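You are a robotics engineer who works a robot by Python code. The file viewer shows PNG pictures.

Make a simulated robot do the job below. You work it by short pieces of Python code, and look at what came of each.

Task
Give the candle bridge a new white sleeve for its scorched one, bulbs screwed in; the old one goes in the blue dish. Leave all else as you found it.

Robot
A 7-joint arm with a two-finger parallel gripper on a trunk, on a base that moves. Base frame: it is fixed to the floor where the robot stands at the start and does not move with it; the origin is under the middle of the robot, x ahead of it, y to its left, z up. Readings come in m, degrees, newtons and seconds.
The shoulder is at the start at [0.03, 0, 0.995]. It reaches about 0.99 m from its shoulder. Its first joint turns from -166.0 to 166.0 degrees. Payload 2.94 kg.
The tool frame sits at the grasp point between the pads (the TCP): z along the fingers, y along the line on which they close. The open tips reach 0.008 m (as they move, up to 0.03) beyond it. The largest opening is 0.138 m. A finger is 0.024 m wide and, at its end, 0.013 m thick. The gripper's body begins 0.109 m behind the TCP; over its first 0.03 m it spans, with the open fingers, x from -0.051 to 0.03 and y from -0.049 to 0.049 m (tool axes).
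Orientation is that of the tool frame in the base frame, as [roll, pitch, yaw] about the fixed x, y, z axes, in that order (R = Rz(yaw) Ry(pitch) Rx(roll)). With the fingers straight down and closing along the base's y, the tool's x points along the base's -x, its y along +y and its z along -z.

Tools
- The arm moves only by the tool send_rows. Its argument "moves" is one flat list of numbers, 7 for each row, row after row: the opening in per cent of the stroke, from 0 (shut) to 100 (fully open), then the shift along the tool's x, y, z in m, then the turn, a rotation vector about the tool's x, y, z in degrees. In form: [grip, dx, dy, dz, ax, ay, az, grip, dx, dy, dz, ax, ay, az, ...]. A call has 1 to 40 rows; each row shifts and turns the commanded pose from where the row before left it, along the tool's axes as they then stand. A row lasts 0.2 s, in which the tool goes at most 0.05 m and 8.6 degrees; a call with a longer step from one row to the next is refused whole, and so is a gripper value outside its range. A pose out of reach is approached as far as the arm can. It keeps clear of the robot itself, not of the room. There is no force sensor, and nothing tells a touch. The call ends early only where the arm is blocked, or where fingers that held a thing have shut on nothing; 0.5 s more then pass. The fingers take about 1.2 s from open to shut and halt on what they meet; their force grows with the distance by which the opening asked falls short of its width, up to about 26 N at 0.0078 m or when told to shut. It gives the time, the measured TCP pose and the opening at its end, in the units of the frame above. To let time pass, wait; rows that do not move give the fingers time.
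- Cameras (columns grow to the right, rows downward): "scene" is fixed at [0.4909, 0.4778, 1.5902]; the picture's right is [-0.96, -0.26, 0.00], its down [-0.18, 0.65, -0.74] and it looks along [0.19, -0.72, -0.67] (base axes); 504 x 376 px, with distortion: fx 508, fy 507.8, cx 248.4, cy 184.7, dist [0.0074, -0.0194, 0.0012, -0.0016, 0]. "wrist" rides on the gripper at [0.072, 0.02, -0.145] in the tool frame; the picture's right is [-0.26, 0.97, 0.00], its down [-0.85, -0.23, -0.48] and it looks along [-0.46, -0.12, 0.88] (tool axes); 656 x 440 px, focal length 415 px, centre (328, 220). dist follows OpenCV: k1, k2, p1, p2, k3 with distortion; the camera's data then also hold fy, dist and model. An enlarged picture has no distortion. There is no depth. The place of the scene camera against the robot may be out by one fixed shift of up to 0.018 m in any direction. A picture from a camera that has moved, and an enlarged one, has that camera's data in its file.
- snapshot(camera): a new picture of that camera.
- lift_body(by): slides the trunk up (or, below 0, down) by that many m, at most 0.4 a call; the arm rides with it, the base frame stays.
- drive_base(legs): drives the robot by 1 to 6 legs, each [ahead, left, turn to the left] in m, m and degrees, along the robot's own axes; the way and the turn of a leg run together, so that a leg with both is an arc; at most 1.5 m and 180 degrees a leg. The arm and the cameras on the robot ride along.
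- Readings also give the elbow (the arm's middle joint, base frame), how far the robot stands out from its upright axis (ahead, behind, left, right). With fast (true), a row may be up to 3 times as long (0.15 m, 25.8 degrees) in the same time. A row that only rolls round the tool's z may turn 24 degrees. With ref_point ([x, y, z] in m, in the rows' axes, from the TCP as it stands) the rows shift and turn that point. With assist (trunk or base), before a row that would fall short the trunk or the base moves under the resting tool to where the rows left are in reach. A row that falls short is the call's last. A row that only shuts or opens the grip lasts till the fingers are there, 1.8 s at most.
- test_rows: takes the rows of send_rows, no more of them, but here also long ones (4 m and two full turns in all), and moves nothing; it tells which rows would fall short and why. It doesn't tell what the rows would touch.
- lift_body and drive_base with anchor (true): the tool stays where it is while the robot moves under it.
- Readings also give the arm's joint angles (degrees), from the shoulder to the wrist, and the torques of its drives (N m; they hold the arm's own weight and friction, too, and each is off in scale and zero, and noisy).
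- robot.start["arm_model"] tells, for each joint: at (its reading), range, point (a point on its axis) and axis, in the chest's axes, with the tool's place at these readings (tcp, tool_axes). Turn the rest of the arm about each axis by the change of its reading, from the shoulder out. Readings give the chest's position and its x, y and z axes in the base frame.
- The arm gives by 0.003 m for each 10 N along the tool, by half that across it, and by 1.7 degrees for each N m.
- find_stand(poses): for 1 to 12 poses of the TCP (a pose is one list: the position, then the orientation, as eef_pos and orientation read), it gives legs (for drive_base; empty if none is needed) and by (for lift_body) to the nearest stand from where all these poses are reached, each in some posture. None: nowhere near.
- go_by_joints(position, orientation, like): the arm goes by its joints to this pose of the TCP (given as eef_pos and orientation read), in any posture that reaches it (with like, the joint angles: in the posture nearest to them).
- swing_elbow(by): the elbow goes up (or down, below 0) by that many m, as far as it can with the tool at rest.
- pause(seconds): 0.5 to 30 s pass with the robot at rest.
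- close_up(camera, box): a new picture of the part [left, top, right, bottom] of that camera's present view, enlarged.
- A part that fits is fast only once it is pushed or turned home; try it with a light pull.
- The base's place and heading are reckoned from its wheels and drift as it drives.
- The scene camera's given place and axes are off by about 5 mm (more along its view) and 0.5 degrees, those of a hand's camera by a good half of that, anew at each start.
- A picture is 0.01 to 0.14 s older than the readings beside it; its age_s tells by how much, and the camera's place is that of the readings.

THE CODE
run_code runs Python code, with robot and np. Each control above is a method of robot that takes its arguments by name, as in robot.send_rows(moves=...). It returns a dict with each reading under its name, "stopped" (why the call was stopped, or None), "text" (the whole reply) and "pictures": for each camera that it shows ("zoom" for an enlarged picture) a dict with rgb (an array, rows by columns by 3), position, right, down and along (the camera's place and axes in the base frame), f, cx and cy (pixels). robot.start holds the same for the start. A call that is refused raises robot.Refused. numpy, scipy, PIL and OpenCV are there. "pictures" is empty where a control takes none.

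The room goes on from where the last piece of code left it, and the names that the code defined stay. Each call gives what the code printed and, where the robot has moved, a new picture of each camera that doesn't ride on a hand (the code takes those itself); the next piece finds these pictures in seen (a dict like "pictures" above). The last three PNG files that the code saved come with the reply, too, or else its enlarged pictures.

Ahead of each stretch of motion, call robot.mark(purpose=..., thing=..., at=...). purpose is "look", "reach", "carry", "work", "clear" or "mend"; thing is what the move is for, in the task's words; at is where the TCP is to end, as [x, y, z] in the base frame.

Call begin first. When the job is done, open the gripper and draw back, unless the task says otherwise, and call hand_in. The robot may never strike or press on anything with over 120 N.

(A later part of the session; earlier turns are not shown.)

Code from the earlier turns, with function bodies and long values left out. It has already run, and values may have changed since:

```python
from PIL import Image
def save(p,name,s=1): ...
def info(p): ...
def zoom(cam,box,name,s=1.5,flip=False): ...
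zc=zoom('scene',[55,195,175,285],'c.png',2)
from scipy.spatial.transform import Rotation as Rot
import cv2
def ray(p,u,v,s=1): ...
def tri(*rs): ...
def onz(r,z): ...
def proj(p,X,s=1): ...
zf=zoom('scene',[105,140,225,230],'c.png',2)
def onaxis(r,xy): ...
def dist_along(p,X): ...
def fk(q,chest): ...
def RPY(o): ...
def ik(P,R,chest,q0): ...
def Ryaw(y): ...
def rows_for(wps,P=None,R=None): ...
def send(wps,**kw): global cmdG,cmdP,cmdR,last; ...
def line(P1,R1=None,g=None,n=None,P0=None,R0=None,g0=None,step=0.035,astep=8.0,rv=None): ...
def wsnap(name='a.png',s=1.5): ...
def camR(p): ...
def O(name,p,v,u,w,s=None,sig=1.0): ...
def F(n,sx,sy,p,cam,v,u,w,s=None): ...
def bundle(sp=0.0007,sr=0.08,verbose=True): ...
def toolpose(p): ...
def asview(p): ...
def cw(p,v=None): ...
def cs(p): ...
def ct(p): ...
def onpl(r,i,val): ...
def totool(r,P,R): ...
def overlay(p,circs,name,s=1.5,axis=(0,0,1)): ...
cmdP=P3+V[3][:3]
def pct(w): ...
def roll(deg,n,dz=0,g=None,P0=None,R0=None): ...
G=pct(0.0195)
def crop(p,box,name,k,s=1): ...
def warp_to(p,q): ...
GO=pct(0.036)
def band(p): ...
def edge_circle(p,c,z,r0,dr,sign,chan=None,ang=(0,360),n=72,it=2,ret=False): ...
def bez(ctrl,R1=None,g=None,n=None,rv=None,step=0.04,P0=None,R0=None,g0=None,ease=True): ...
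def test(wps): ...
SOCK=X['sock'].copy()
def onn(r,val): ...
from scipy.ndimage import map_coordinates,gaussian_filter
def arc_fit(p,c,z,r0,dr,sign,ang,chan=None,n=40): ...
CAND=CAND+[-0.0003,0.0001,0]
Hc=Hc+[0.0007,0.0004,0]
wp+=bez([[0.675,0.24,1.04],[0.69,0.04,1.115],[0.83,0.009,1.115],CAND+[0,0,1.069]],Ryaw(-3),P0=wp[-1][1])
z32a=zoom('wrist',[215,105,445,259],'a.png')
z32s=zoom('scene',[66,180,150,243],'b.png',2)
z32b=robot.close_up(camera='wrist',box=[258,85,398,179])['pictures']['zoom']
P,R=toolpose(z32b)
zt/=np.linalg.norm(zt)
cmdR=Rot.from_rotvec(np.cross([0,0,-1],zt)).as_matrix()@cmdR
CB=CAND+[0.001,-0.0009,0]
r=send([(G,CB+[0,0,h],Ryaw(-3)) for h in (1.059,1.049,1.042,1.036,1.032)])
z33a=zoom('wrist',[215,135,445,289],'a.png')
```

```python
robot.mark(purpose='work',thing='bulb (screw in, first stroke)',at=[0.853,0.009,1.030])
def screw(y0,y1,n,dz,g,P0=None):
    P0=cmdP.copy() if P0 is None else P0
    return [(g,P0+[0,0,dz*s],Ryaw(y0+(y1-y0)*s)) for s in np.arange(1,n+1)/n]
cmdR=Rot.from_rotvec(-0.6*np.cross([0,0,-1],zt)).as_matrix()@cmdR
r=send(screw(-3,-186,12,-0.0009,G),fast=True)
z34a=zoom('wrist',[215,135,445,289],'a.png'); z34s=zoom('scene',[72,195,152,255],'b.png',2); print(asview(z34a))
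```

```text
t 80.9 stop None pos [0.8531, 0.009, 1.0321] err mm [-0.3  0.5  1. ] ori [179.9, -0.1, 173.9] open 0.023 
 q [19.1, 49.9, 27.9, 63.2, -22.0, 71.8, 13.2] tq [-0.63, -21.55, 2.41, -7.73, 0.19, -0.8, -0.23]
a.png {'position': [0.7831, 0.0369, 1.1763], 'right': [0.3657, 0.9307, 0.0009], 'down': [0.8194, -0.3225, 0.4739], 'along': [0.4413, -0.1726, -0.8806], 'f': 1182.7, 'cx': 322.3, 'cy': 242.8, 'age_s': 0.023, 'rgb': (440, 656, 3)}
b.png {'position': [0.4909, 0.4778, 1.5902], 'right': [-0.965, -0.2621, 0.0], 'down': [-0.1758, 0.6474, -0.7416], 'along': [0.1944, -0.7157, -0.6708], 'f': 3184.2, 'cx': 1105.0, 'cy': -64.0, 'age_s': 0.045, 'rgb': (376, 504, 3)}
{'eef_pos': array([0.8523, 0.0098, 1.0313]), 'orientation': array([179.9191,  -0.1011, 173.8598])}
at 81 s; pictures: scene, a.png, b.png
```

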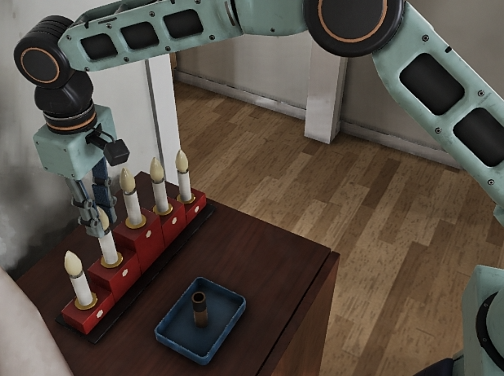

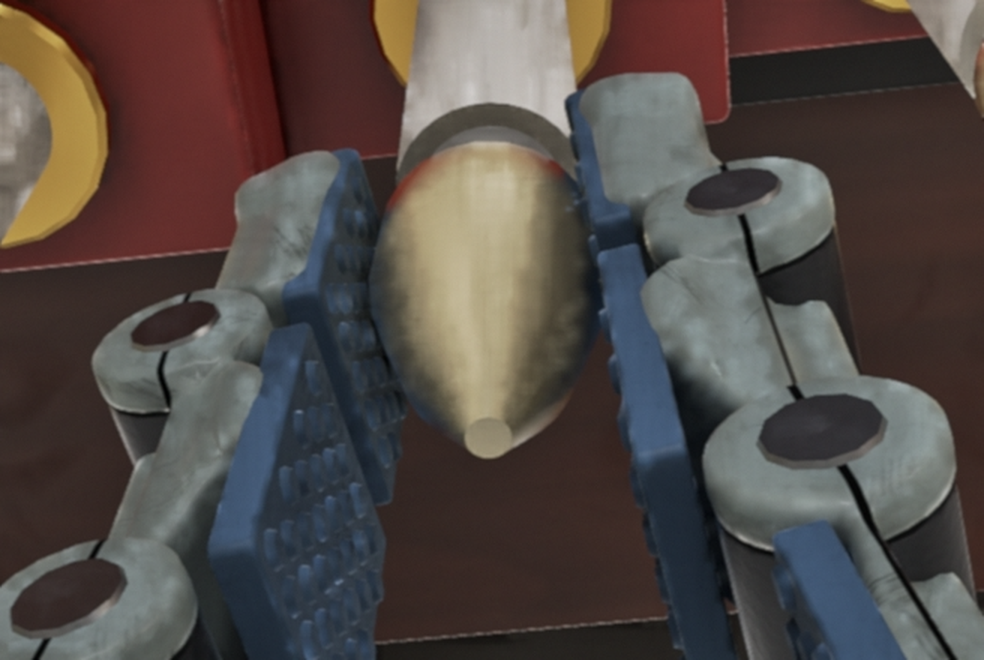

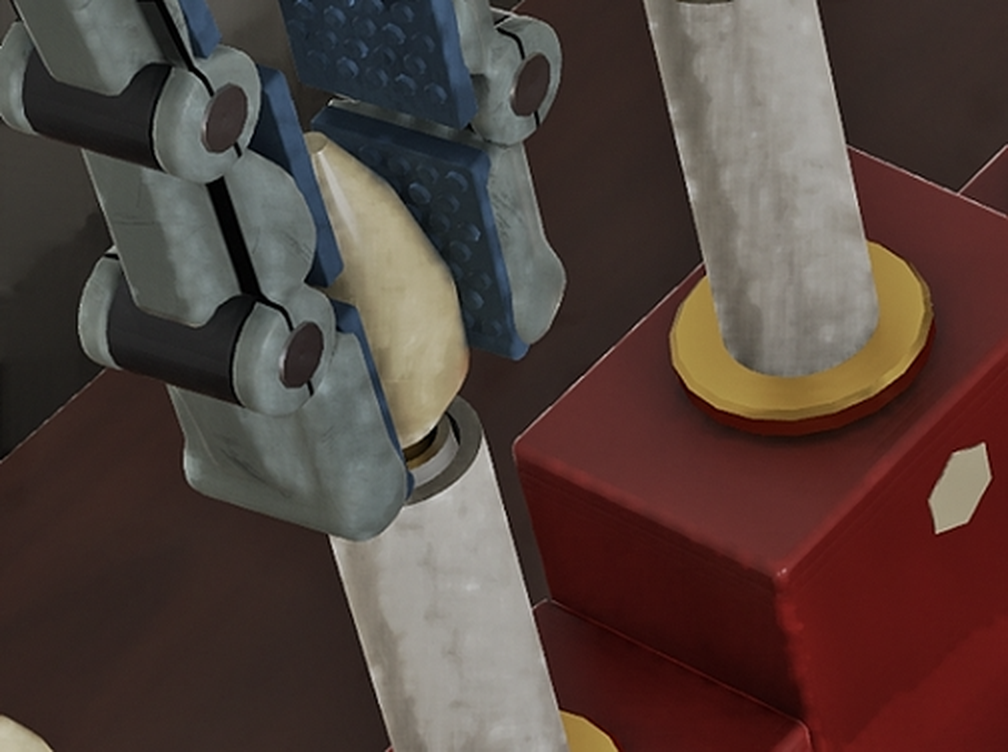

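```python
wp=screw(-186,-343,10,-0.0008,G)
P_=wp[-1][1]; wp+=[(GO,P_,wp[-1][2])]+screw(-343,-3,15,0.0003,GO,P_)
r=send(wp,fast=True)
z35a=zoom('wrist',[215,135,445,289],'a.png'); z35s=zoom('scene',[72,195,152,255],'b.png',2); print(asview(z35a))
```

```text
t 87.0 stop None pos [0.8525, 0.0088, 1.0298] err mm [-0.9  0.3 -0.8] ori [180.0, 0.1, -2.9] open 0.0362 
 q [32.0, 60.3, 60.0, 63.3, -49.6, 80.6, -157.5] tq [0.6, -22.69, 5.53, -4.79, 0.08, -0.18, -0.21]
a.png {'position': [0.9244, -0.0139, 1.1752], 'right': [-0.3111, -0.9504, -0.0007], 'down': [-0.8354, 0.2731, 0.477], 'along': [-0.4532, 0.1489, -0.8789], 'f': 1182.7, 'cx': 322.3, 'cy': 242.8, 'age_s': 0.041, 'rgb': (440, 656, 3)}
b.png {'position': [0.4909, 0.4778, 1.5902], 'right': [-0.965, -0.2621, 0.0], 'down': [-0.1758, 0.6474, -0.7416], 'along': [0.1944, -0.7157, -0.6708], 'f': 3184.2, 'cx': 1105.0, 'cy': -64.0, 'age_s': 0.03, 'rgb': (376, 504, 3)}
{'eef_pos': array([0.8533, 0.0095, 1.0305]), 'orientation': array([-179.9409,    0.0723,   -2.8103])}
at 87 s; pictures: scene, a.png, b.png
```

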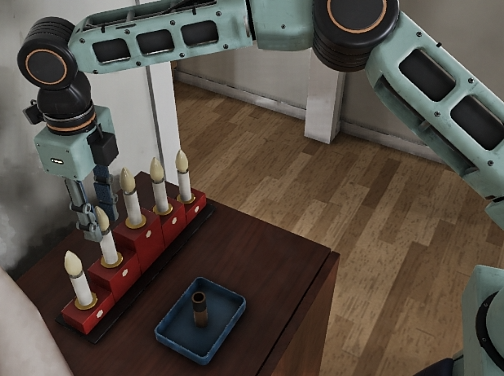

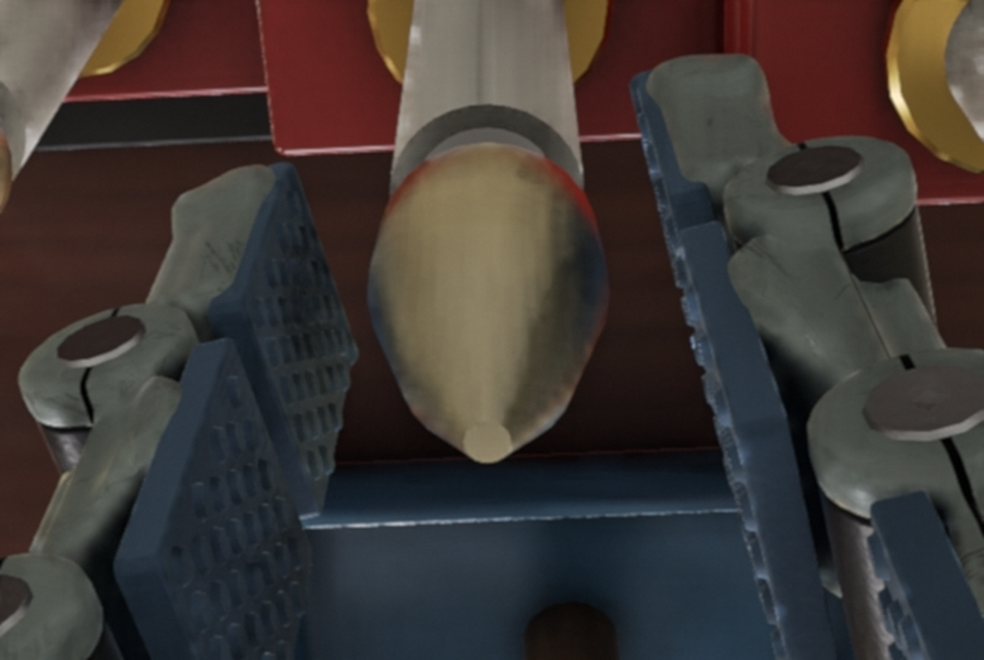

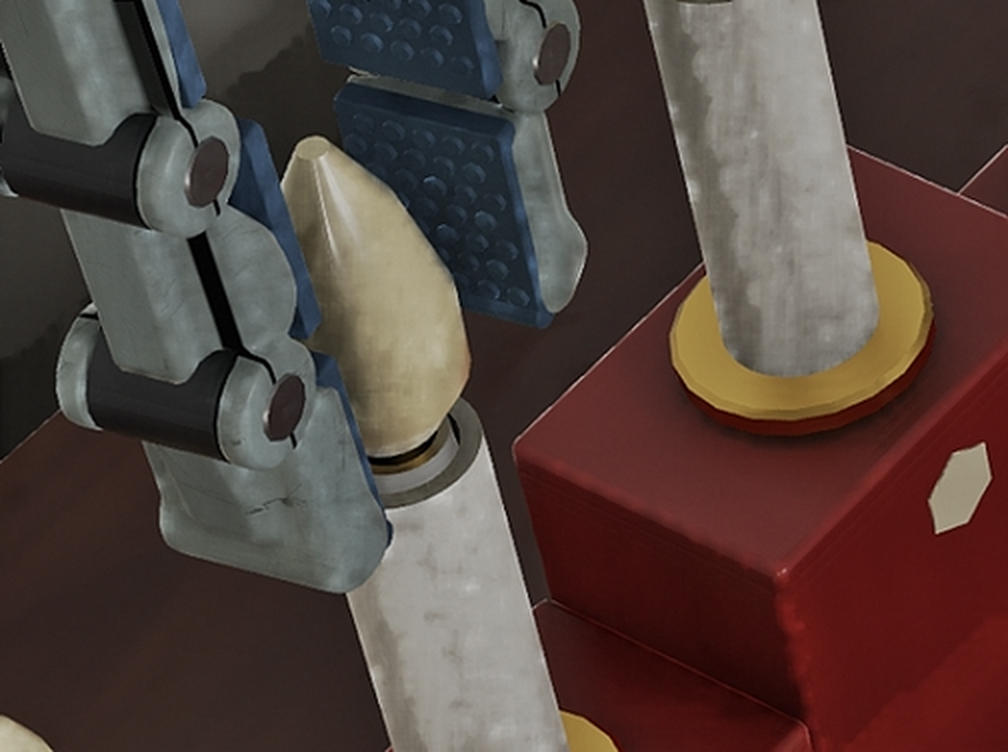

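```python
robot.mark(purpose='work',thing='bulb (screw in, second stroke)',at=[0.853,0.009,1.029])
P_=cmdP+[-0.0004,0.0001,0.0003]
wp=[(G,P_,Ryaw(-3)),(G,P_,Ryaw(-3)),(G,P_,Ryaw(-3))]
r=send([(GO,P_,Ryaw(-3)),(G,P_,Ryaw(-3))]+screw(-3,-343,20,-0.0017,G,P_),fast=True)
z36a=zoom('wrist',[215,135,445,289],'c.png')
r=send([(GO,cmdP,cmdR)]+screw(-343,-53,13,0.0,GO),fast=True)
z37a=zoom('wrist',[215,135,445,289],'a.png'); z37s=zoom('scene',[72,195,152,255],'b.png',2); print(asview(z37a))
```

```text
t 92.0 stop None pos [0.8523, 0.0101, 1.0283] err mm [-0.7  1.5 -0.9] ori [-179.7, -0.2, 17.0] open 0.0224 
 q [3.1, 47.3, -3.5, 63.7, 3.1, 69.0, 156.4] tq [-0.6, -22.58, -0.65, -8.01, 0.2, 0.01, -0.26]
c.png {'position': [0.9287, 0.0109, 1.1731], 'right': [0.031, -0.9995, -0.0058], 'down': [-0.8799, -0.0301, 0.4743], 'along': [-0.4742, -0.0097, -0.8804], 'f': 1182.7, 'cx': 322.3, 'cy': 242.8, 'age_s': 0.045, 'rgb': (440, 656, 3)}
t 95.5 stop None pos [0.8524, 0.0103, 1.0279] err mm [-0.6  1.7 -1.3] ori [-179.8, 0.0, -52.8] open 0.0361 
 q [29.7, 57.2, 52.6, 63.7, -43.2, 77.4, -110.0] tq [0.47, -22.63, 4.84, -6.07, 0.14, -0.03, -0.16]
a.png {'position': [0.8821, -0.0603, 1.1719], 'right': [-0.9273, -0.3742, 0.0008], 'down': [-0.329, 0.8164, 0.4747], 'along': [-0.1783, 0.44, -0.8801], 'f': 1182.7, 'cx': 322.3, 'cy': 242.8, 'age_s': 0.037, 'rgb': (440, 656, 3)}
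b.png {'position': [0.4909, 0.4778, 1.5902], 'right': [-0.965, -0.2621, 0.0], 'down': [-0.1758, 0.6474, -0.7416], 'along': [0.1944, -0.7157, -0.6708], 'f': 3184.2, 'cx': 1105.0, 'cy': -64.0, 'age_s': 0.025, 'rgb': (376, 504, 3)}
{'eef_pos': array([0.8541, 0.0087, 1.027 ]), 'orientation': array([179.9388,  -0.0496, -52.7117])}
at 95 s; pictures: scene, c.png, a.png, b.png
```

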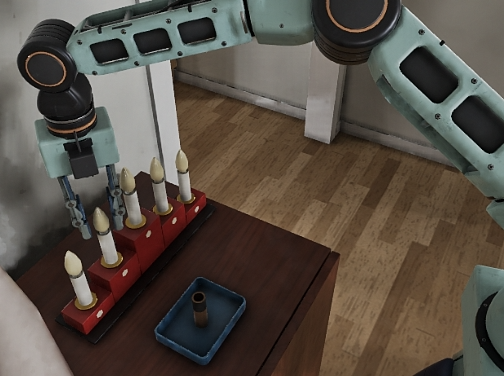

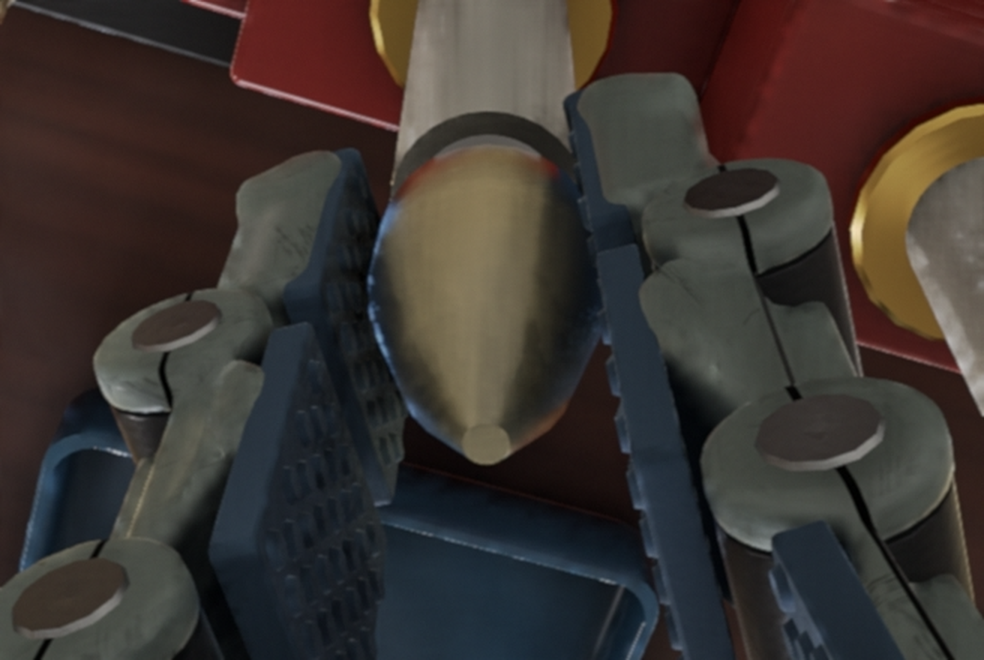

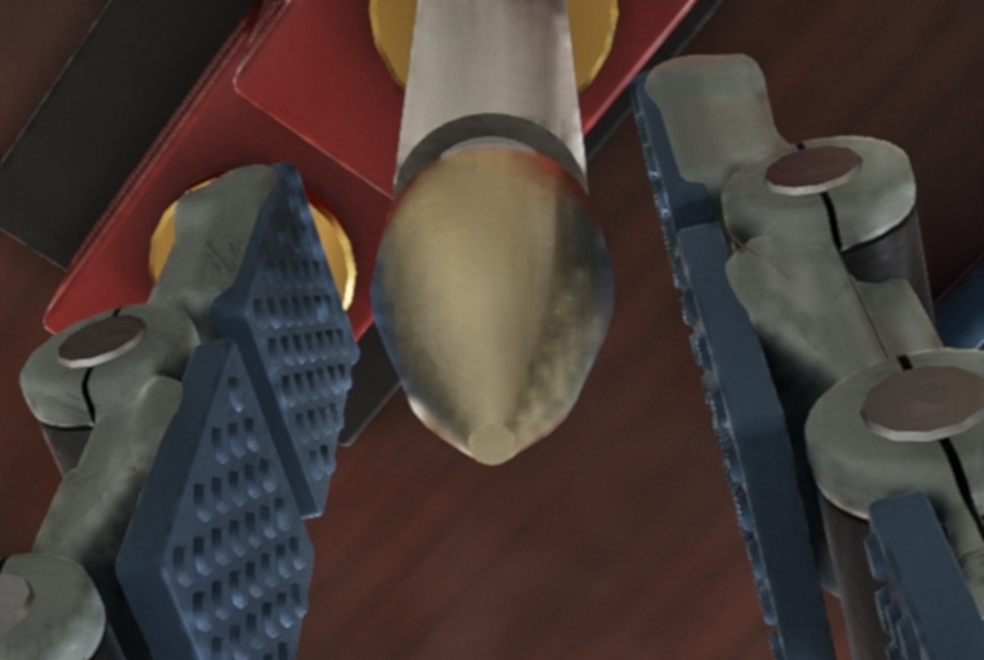

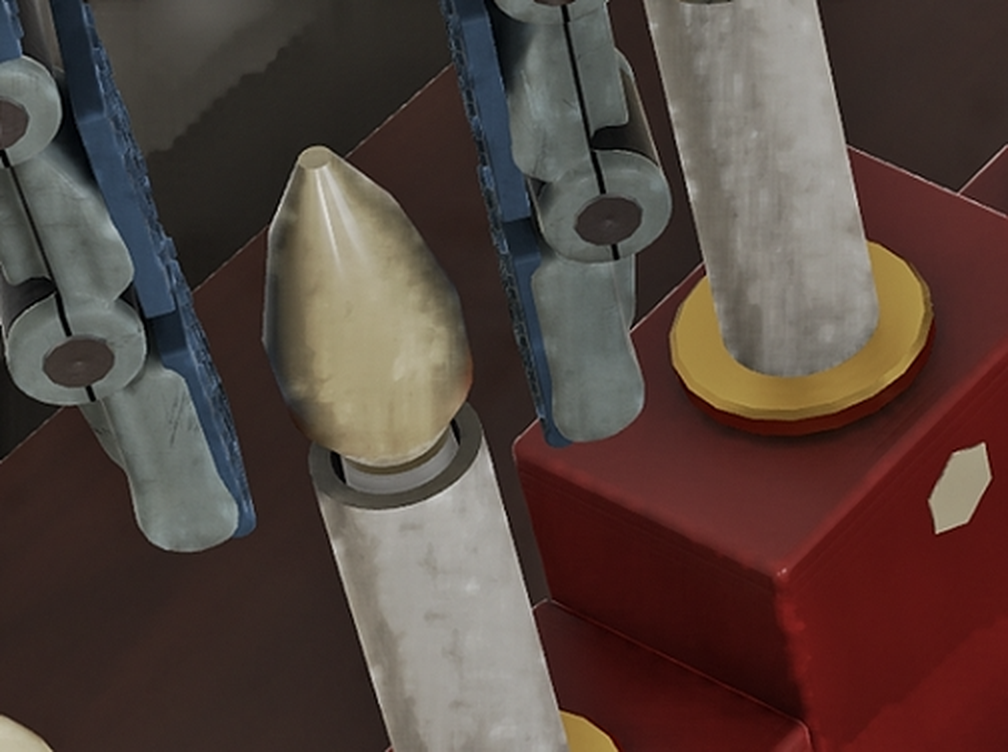

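```python
robot.mark(purpose='work',thing='bulb (screw home)',at=[0.853,0.009,1.028])
def bridge_shift():
    p=robot.close_up(camera='scene',box=[105,140,225,230])['pictures']['zoom']
    a=cv2.cvtColor(zf['rgb'].astype(np.uint8),cv2.COLOR_RGB2GRAY)[262:318,362:410].astype(np.float32); b=cv2.cvtColor(p['rgb'].astype(np.uint8),cv2.COLOR_RGB2GRAY)[247:333,347:425].astype(np.float32)
    m=cv2.matchTemplate(b,a,cv2.TM_CCOEFF_NORMED); i,j=np.unravel_index(m.argmax(),m.shape); return int(j-15),int(i-15),round(float(m.max()),2)
print(bridge_shift())
P_=cmdP+[-0.0003,-0.0001,0.0004]
r=send([(GO,P_,Ryaw(-53)),(G,P_,Ryaw(-53))]+screw(-53,-233,12,-0.0009,G,P_),fast=True); yaw=-233
print(bridge_shift())
z38a=zoom('wrist',[215,135,445,289],'a.png'); z38s=zoom('scene',[72,195,152,255],'b.png',2)
```

```text
(0, 0, 1.0)
t 99.3 stop None pos [0.8531, 0.0086, 1.0276] err mm [ 0.4  0.1 -1.1] ori [179.9, -0.1, 126.9] open 0.0231 
 q [14.5, 48.5, 18.3, 63.8, -14.3, 69.8, 56.0] tq [0.17, -23.07, 1.11, -7.24, 0.08, -0.12, -0.19]
(0, 0, 1.0)
a.png {'position': [0.8261, 0.0787, 1.171], 'right': [0.9292, 0.3695, 0.0006], 'down': [0.3252, -0.8186, 0.4734], 'along': [0.1755, -0.4397, -0.8808], 'f': 1182.7, 'cx': 322.3, 'cy': 242.8, 'age_s': 0.027, 'rgb': (440, 656, 3)}
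b.png {'position': [0.4909, 0.4778, 1.5902], 'right': [-0.965, -0.2621, 0.0], 'down': [-0.1758, 0.6474, -0.7416], 'along': [0.1944, -0.7157, -0.6708], 'f': 3184.2, 'cx': 1105.0, 'cy': -64.0, 'age_s': 0.049, 'rgb': (376, 504, 3)}
at 99 s; pictures: scene, a.png, b.png
```

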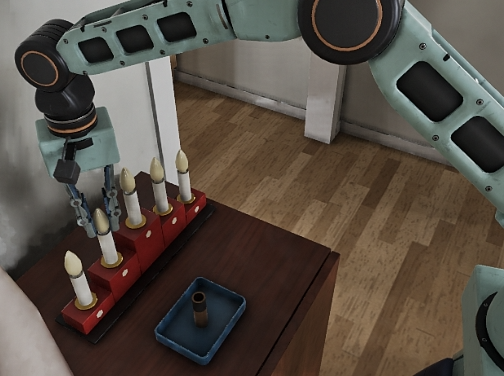

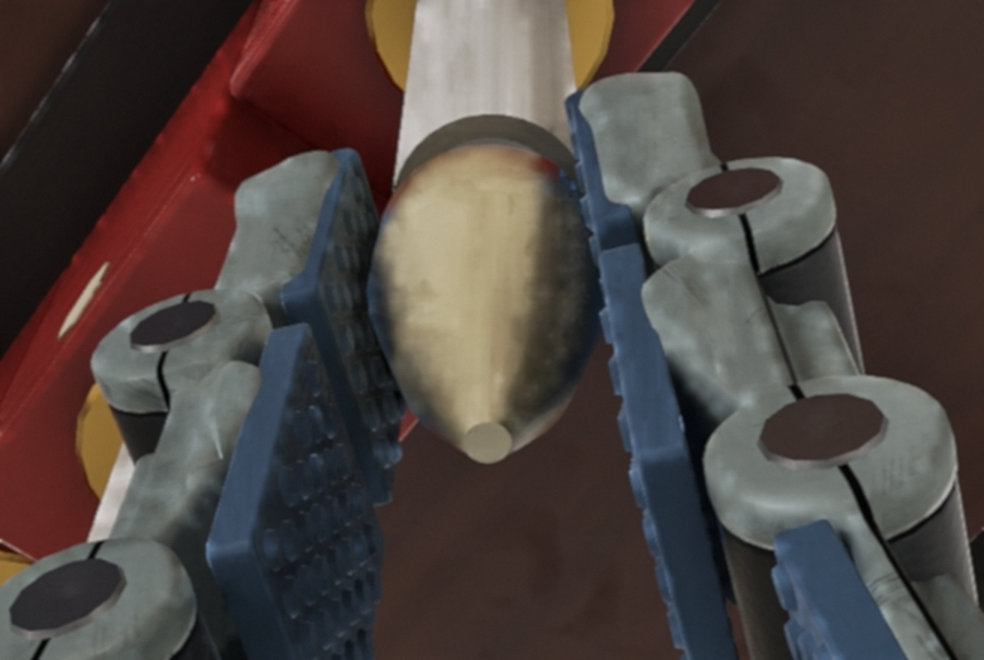

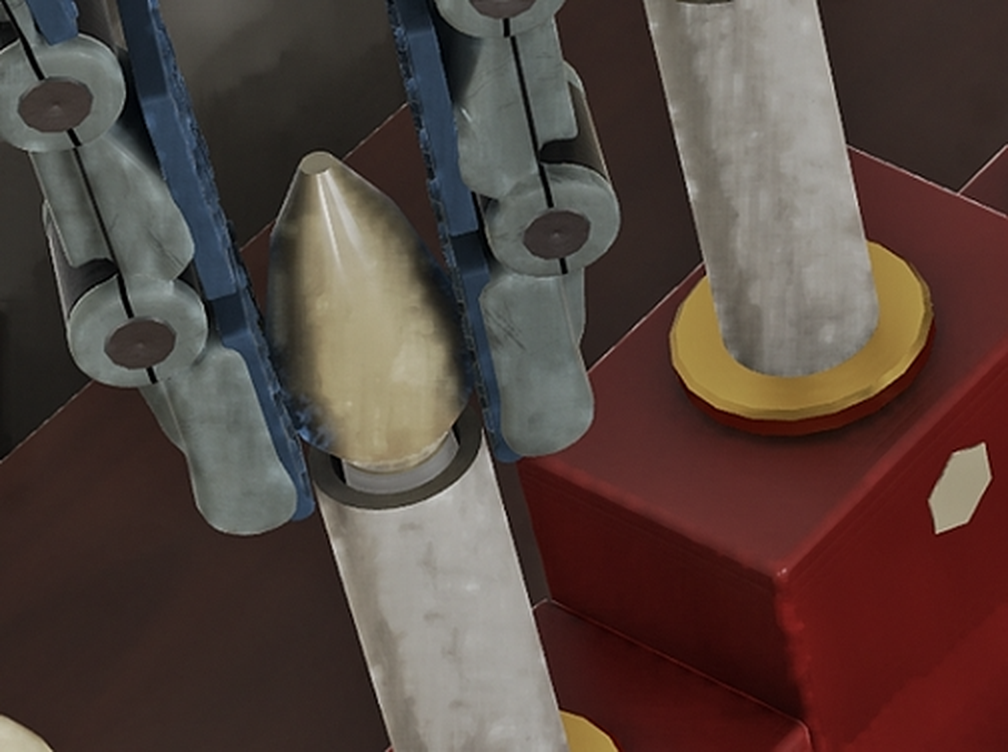

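```python
def bulbpic(): return robot.close_up(camera='wrist',box=[268,162,388,242])['pictures']['zoom']
bp=[bulbpic()]
r=send(screw(yaw,yaw-45,6,-0.0002,G)); yaw-=45
print(bridge_shift()); bp.append(bulbpic())
def strip(ps,name):
    im=np.hstack([p['rgb'][:,150:500].astype(np.uint8) for p in ps]); Image.fromarray(im).resize((int(im.shape[1]*1.5),int(im.shape[0]*1.5)),Image.LANCZOS).save(name)
strip(bp,'a.png'); z39s=zoom('scene',[72,195,152,255],'b.png',2)
```

```text
t 101.2 stop None pos [0.8532, 0.0087, 1.0274] err mm [ 0.5  0.2 -1.1] ori [-179.8, -0.2, 81.9] open 0.0231 
 q [10.1, 47.9, 9.9, 63.3, -7.6, 69.7, 97.4] tq [1.36, -22.84, 0.35, -8.84, -0.22, -0.4, -0.21]
(0, 0, 1.0)
b.png {'position': [0.4909, 0.4778, 1.5902], 'right': [-0.965, -0.2621, 0.0], 'down': [-0.1758, 0.6474, -0.7416], 'along': [0.1944, -0.7157, -0.6708], 'f': 3184.2, 'cx': 1105.0, 'cy': -64.0, 'age_s': 0.028, 'rgb': (376, 504, 3)}
at 101 s; pictures: scene, a.png, b.png
```

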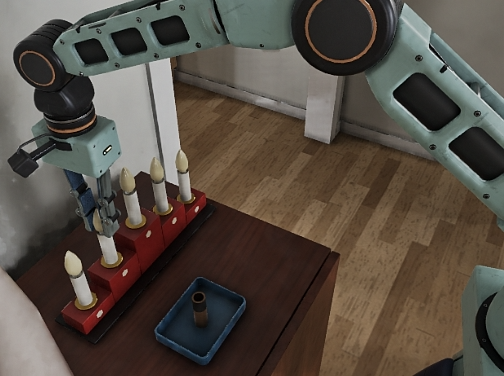

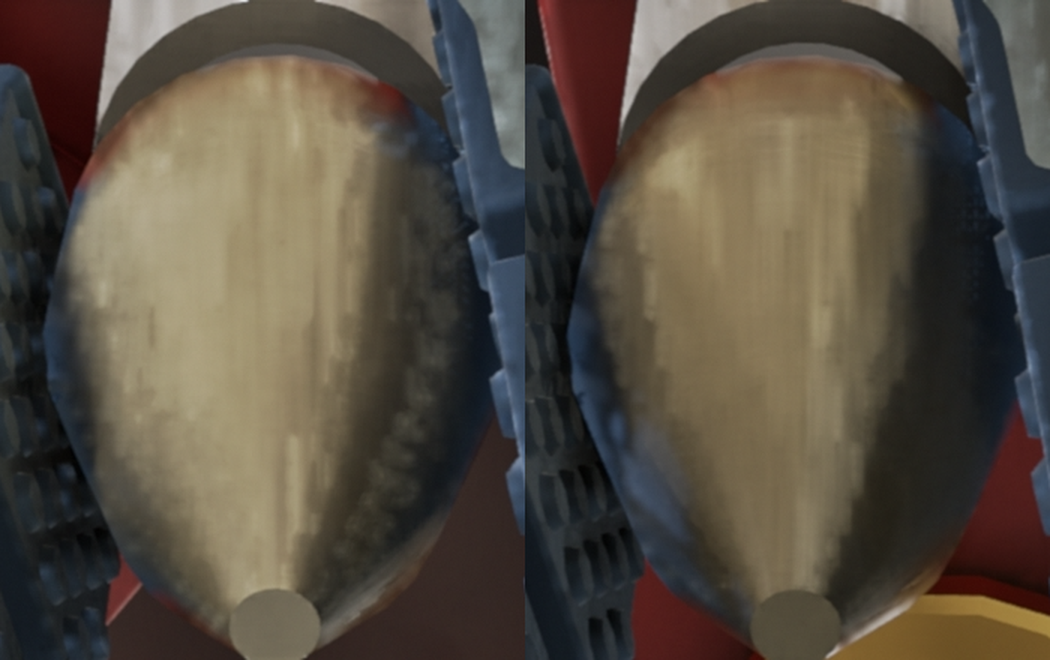

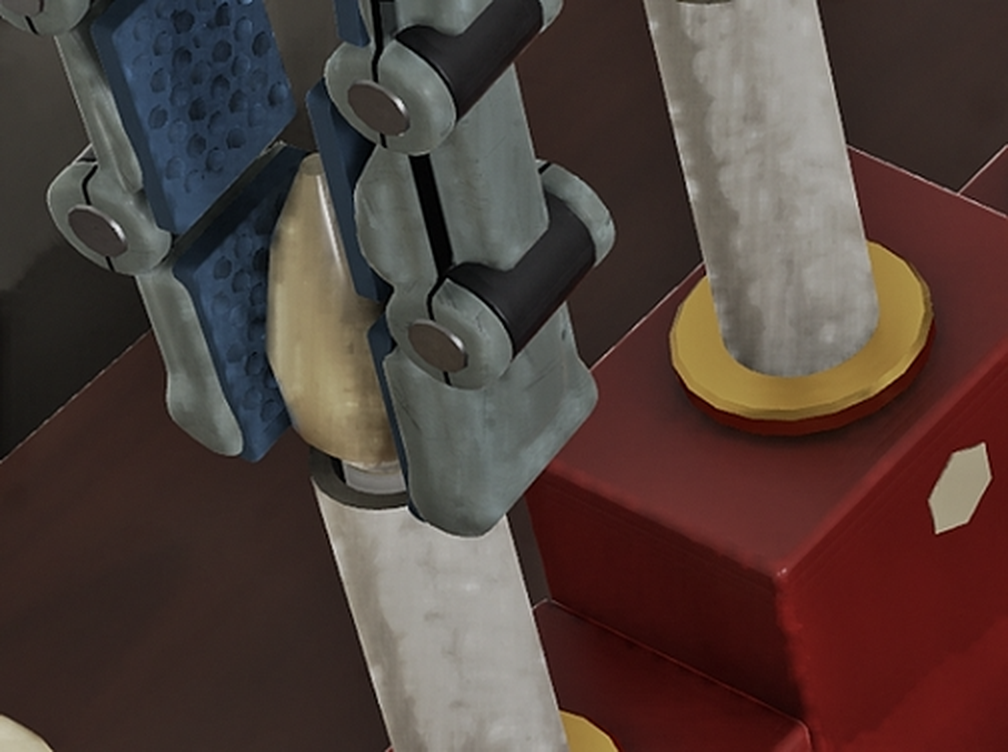

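```python
r=send(screw(yaw,yaw-18,3,-0.0001,G)); yaw-=18
print(bridge_shift()); bp.append(bulbpic()); strip(bp[-2:],'a.png'); z40s=zoom('scene',[72,195,152,255],'b.png',2); print(asview(bp[-1]))
```

```text
t 102.9 stop None pos [0.8532, 0.0088, 1.0273] err mm [ 0.5  0.3 -1.1] ori [-180.0, -0.1, 64.1] open 0.0221 
 q [7.9, 47.3, 5.8, 63.9, -4.5, 69.0, 113.6] tq [0.87, -22.44, 0.14, -6.6, 0.14, 0.54, -0.24]
(0, 0, 1.0)
b.png {'position': [0.4909, 0.4778, 1.5902], 'right': [-0.965, -0.2621, 0.0], 'down': [-0.1758, 0.6474, -0.7416], 'along': [0.1944, -0.7157, -0.6708], 'f': 3184.2, 'cx': 1105.0, 'cy': -64.0, 'age_s': 0.023, 'rgb': (376, 504, 3)}
{'eef_pos': array([0.8538, 0.0087, 1.0255]), 'orientation': array([179.9649,  -0.0906,  64.2075])}
at 103 s; pictures: scene, a.png, b.png
```

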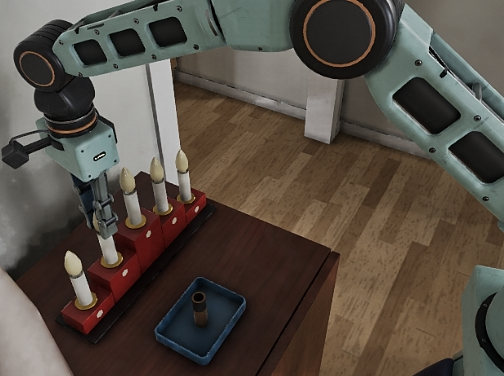

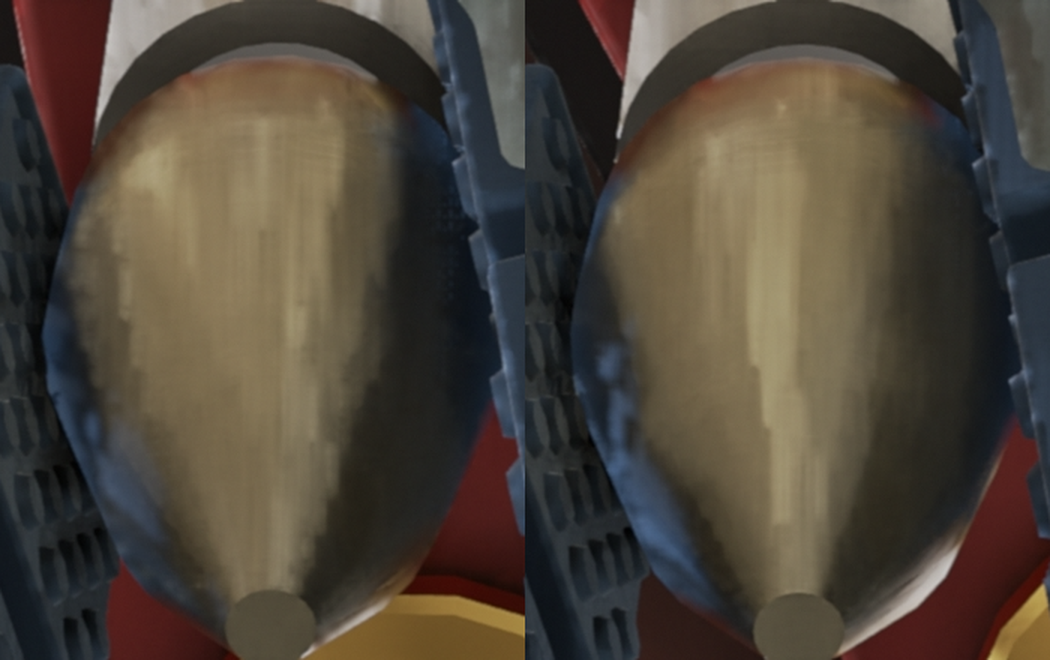

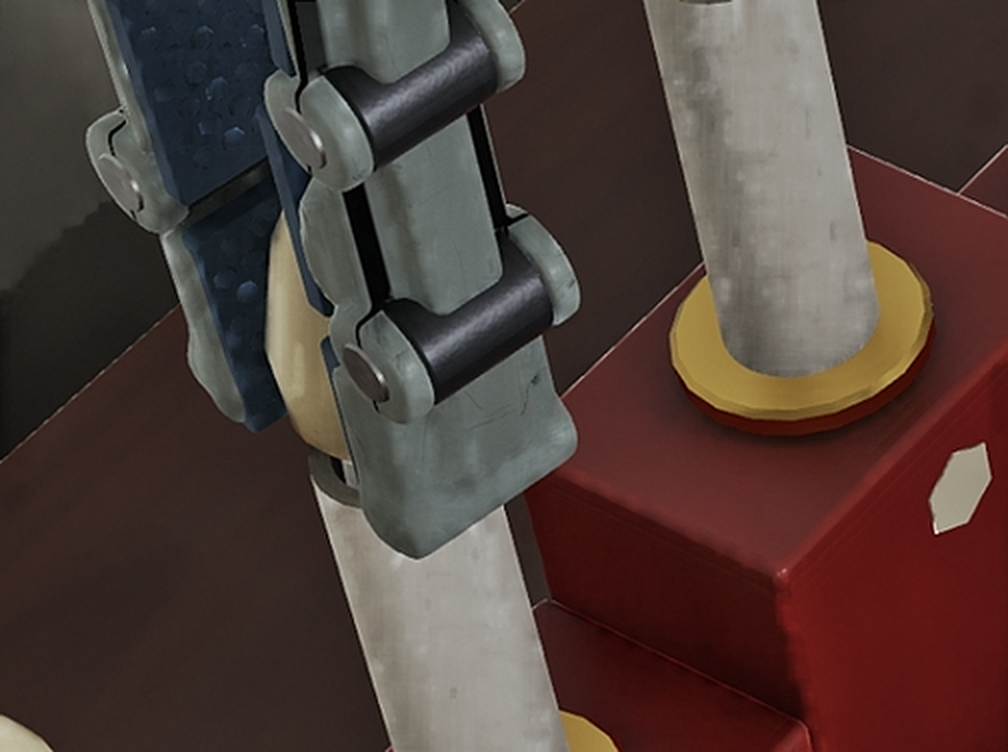

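```python
def sub(p,box,k=8):
    x0,y0,x1,y1=box; return cv2.resize(p[y0:y1,x0:x1].astype(np.uint8),None,fx=k,fy=k,interpolation=cv2.INTER_CUBIC)
a=warp_to(zc,z38s)
ims=[a,z37s['rgb'],z38s['rgb'],z39s['rgb'],z40s['rgb']]
Image.fromarray(np.vstack([np.hstack([sub(i,(140,65,180,95),6) for i in ims]),np.hstack([sub(i,(140,200,180,260),6) for i in ims])])).save('a.png')
def vedge(im,x0,x1,y0,y1,sign):
    out=[]
    g=gaussian_filter(im.astype(float)[:,:,0],0.6)
    for x in range(x0,x1):
        d=np.gradient(g[y0:y1,x])*sign;i=np.argmax(d[1:-1])+1;out.append(y0+i+(d[i-1]-d[i+1])/(2*(d[i-1]-2*d[i]+d[i+1])))
    return np.mean(out)
for n,i in zip(['orig','680','860','905','923'],ims): print(n,round(vedge(i,155,160,66,82,1),2),round(vedge(i,156,164,215,232,-1),2),round(vedge(i,375,405,212,224,-1),2))
Image.fromarray(np.vstack([sub(b['rgb'],(190,15,470,110),4) for b in bp])).save('b.png')
```

```text
orig 76.0 224.58 216.03
680 72.78 220.57 216.74
860 75.6 222.79 216.77
905 76.32 224.37 216.75
923 67.44 224.33 216.75
at 103 s; pictures: a.png, b.png
```

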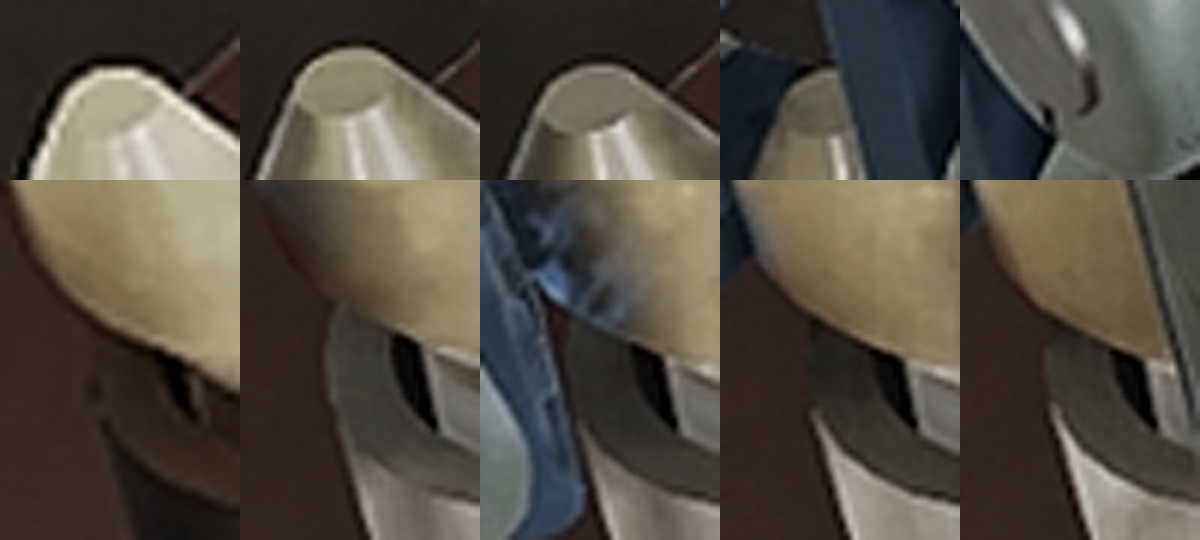

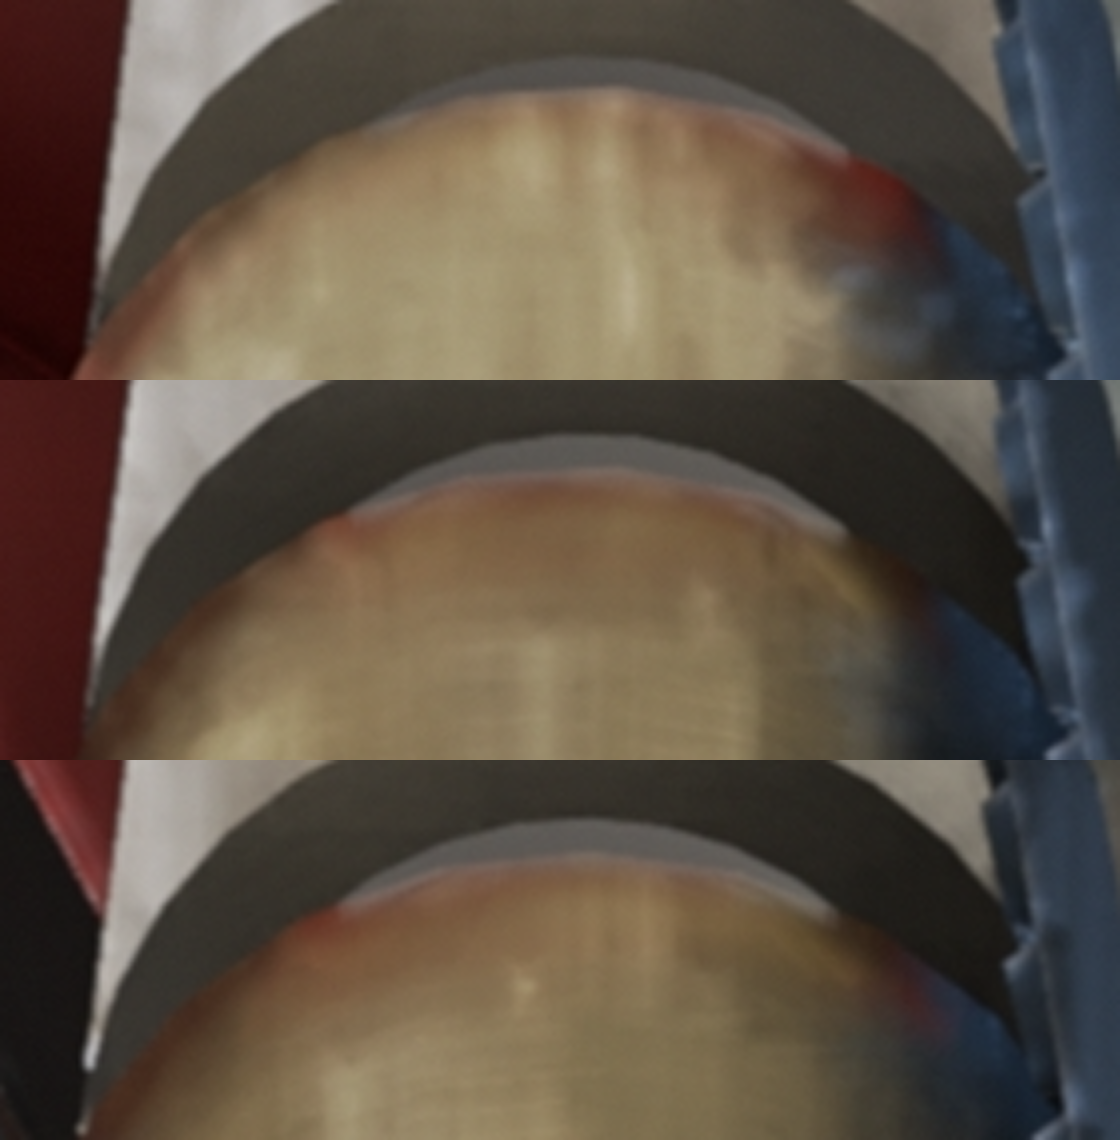

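```python
robot.mark(purpose='work',thing='bulb (snug it and try it with a light pull)',at=[0.853,0.009,1.030])
wp=screw(yaw,yaw-9,2,0,G); yaw-=9
wp+=[(G,cmdP+[0,0,0.0018],Ryaw(yaw))]
r=send(wp); print(bridge_shift()); bp.append(bulbpic()); z41s=zoom('scene',[72,195,152,255],'a.png',2)
print(round(vedge(z41s['rgb'],156,160,215,232,-1),2),round(vedge(z40s['rgb'],156,160,215,232,-1),2),round(vedge(z39s['rgb'],156,160,215,232,-1),2))
Image.fromarray(np.vstack([sub(b['rgb'],(190,15,470,110),4) for b in bp[-2:]])).save('b.png')
```

```text
t 103.7 stop None pos [0.853, 0.0084, 1.0273] err mm [ 0.3 -0.1 -2.9] ori [-179.9, 0.0, 55.2] open 0.0234 
 q [6.8, 47.2, 3.7, 63.9, -2.9, 69.0, 121.5] tq [0.39, -24.82, -0.42, -7.84, 0.18, 0.9, -0.05]
(0, 0, 1.0)
a.png {'position': [0.4909, 0.4778, 1.5902], 'right': [-0.965, -0.2621, 0.0], 'down': [-0.1758, 0.6474, -0.7416], 'along': [0.1944, -0.7157, -0.6708], 'f': 3184.2, 'cx': 1105.0, 'cy': -64.0, 'age_s': 0.021, 'rgb': (376, 504, 3)}
222.93 223.22 223.23
at 104 s; pictures: scene, a.png, b.png
```

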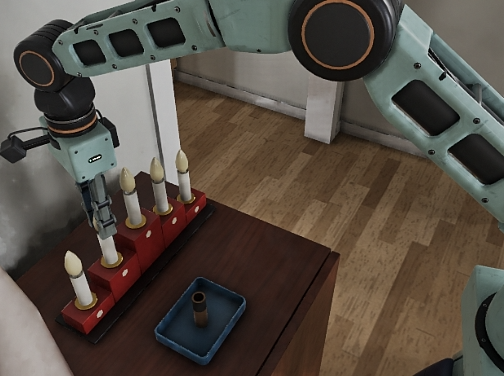

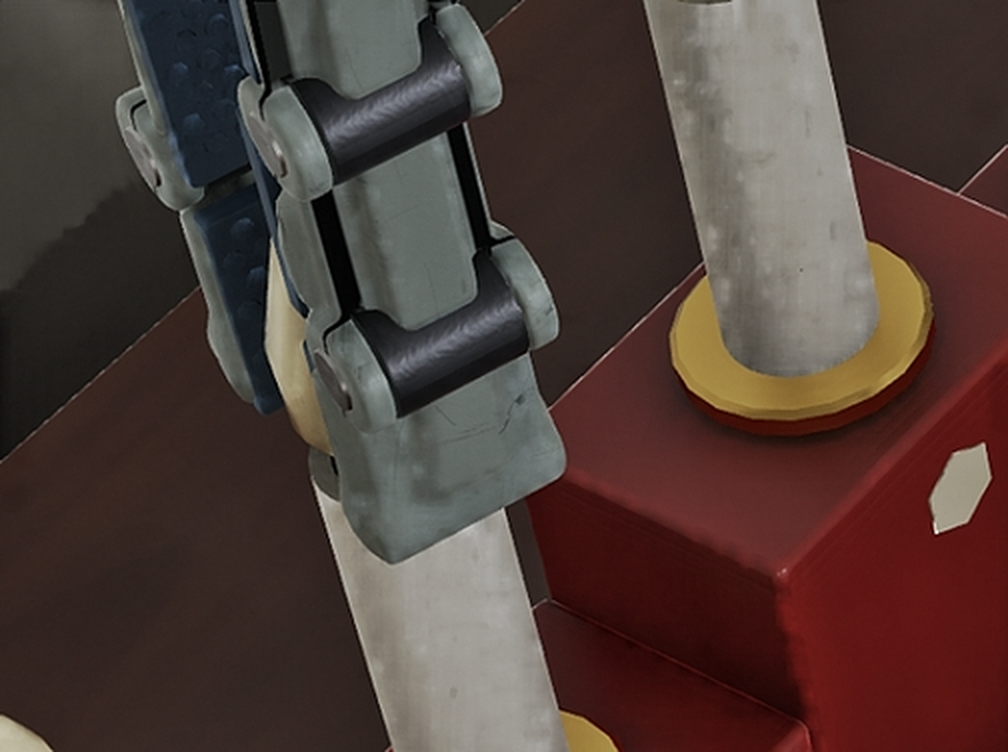

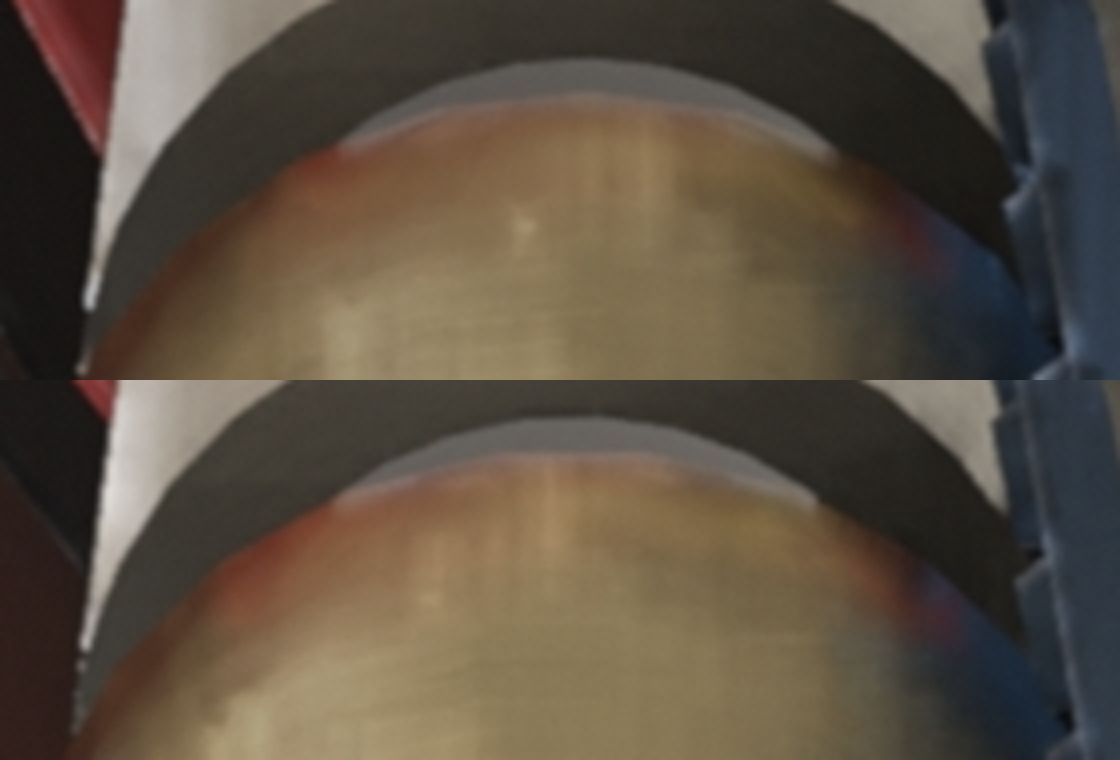

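```python
robot.mark(purpose='clear',thing='candle bridge',at=[0.72,0.02,1.17])
P_=cmdP.copy()
wp=[(pct(0.042),P_,cmdR)]+[(pct(0.042),P_+[0,0,h],cmdR) for h in (0.012,0.035,0.062)]
wp+=bez([[0.853,0.009,1.15],[0.80,0.012,1.17],[0.72,0.02,1.17]],g=70,g0=pct(0.042),P0=wp[-1][1])
test(wp); r=send(wp); print(bridge_shift())
wf=wsnap('a.png'); zF=zoom('scene',[55,195,175,285],'b.png',2); zG=zoom('scene',[105,140,225,230],'c.png',2)
print('tip edge now/orig',vedge(zF['rgb'],176,181,44,58,1),vedge(zc['rgb'],176,181,44,58,1))
```

```text
every row is in reach
t 106.6 stop None pos [0.7185, 0.0206, 1.1685] err mm [-1.5  0.6 -1.5] ori [179.9, 0.0, 55.3] open 0.0963 
 q [8.8, 18.5, 5.2, 87.7, -1.9, 73.9, 121.4] tq [0.39, -15.71, -0.24, -8.22, 0.11, -0.03, -0.26]
(0, 0, 0.99)
b.png {'position': [0.4909, 0.4778, 1.5902], 'right': [-0.965, -0.2621, 0.0], 'down': [-0.1758, 0.6474, -0.7416], 'along': [0.1944, -0.7157, -0.6708], 'f': 2125.7, 'cx': 808.9, 'cy': -42.7, 'age_s': 0.047, 'rgb': (376, 504, 3)}
c.png {'position': [0.4909, 0.4778, 1.5902], 'right': [-0.965, -0.2621, 0.0], 'down': [-0.1758, 0.6474, -0.7416], 'along': [0.1944, -0.7157, -0.6708], 'f': 2123.7, 'cx': 600.0, 'cy': 186.9, 'age_s': 0.047, 'rgb': (376, 504, 3)}
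tip edge now/orig 50.56771345058603 50.57642729963667
at 107 s; pictures: scene, a.png, b.png, c.png
```

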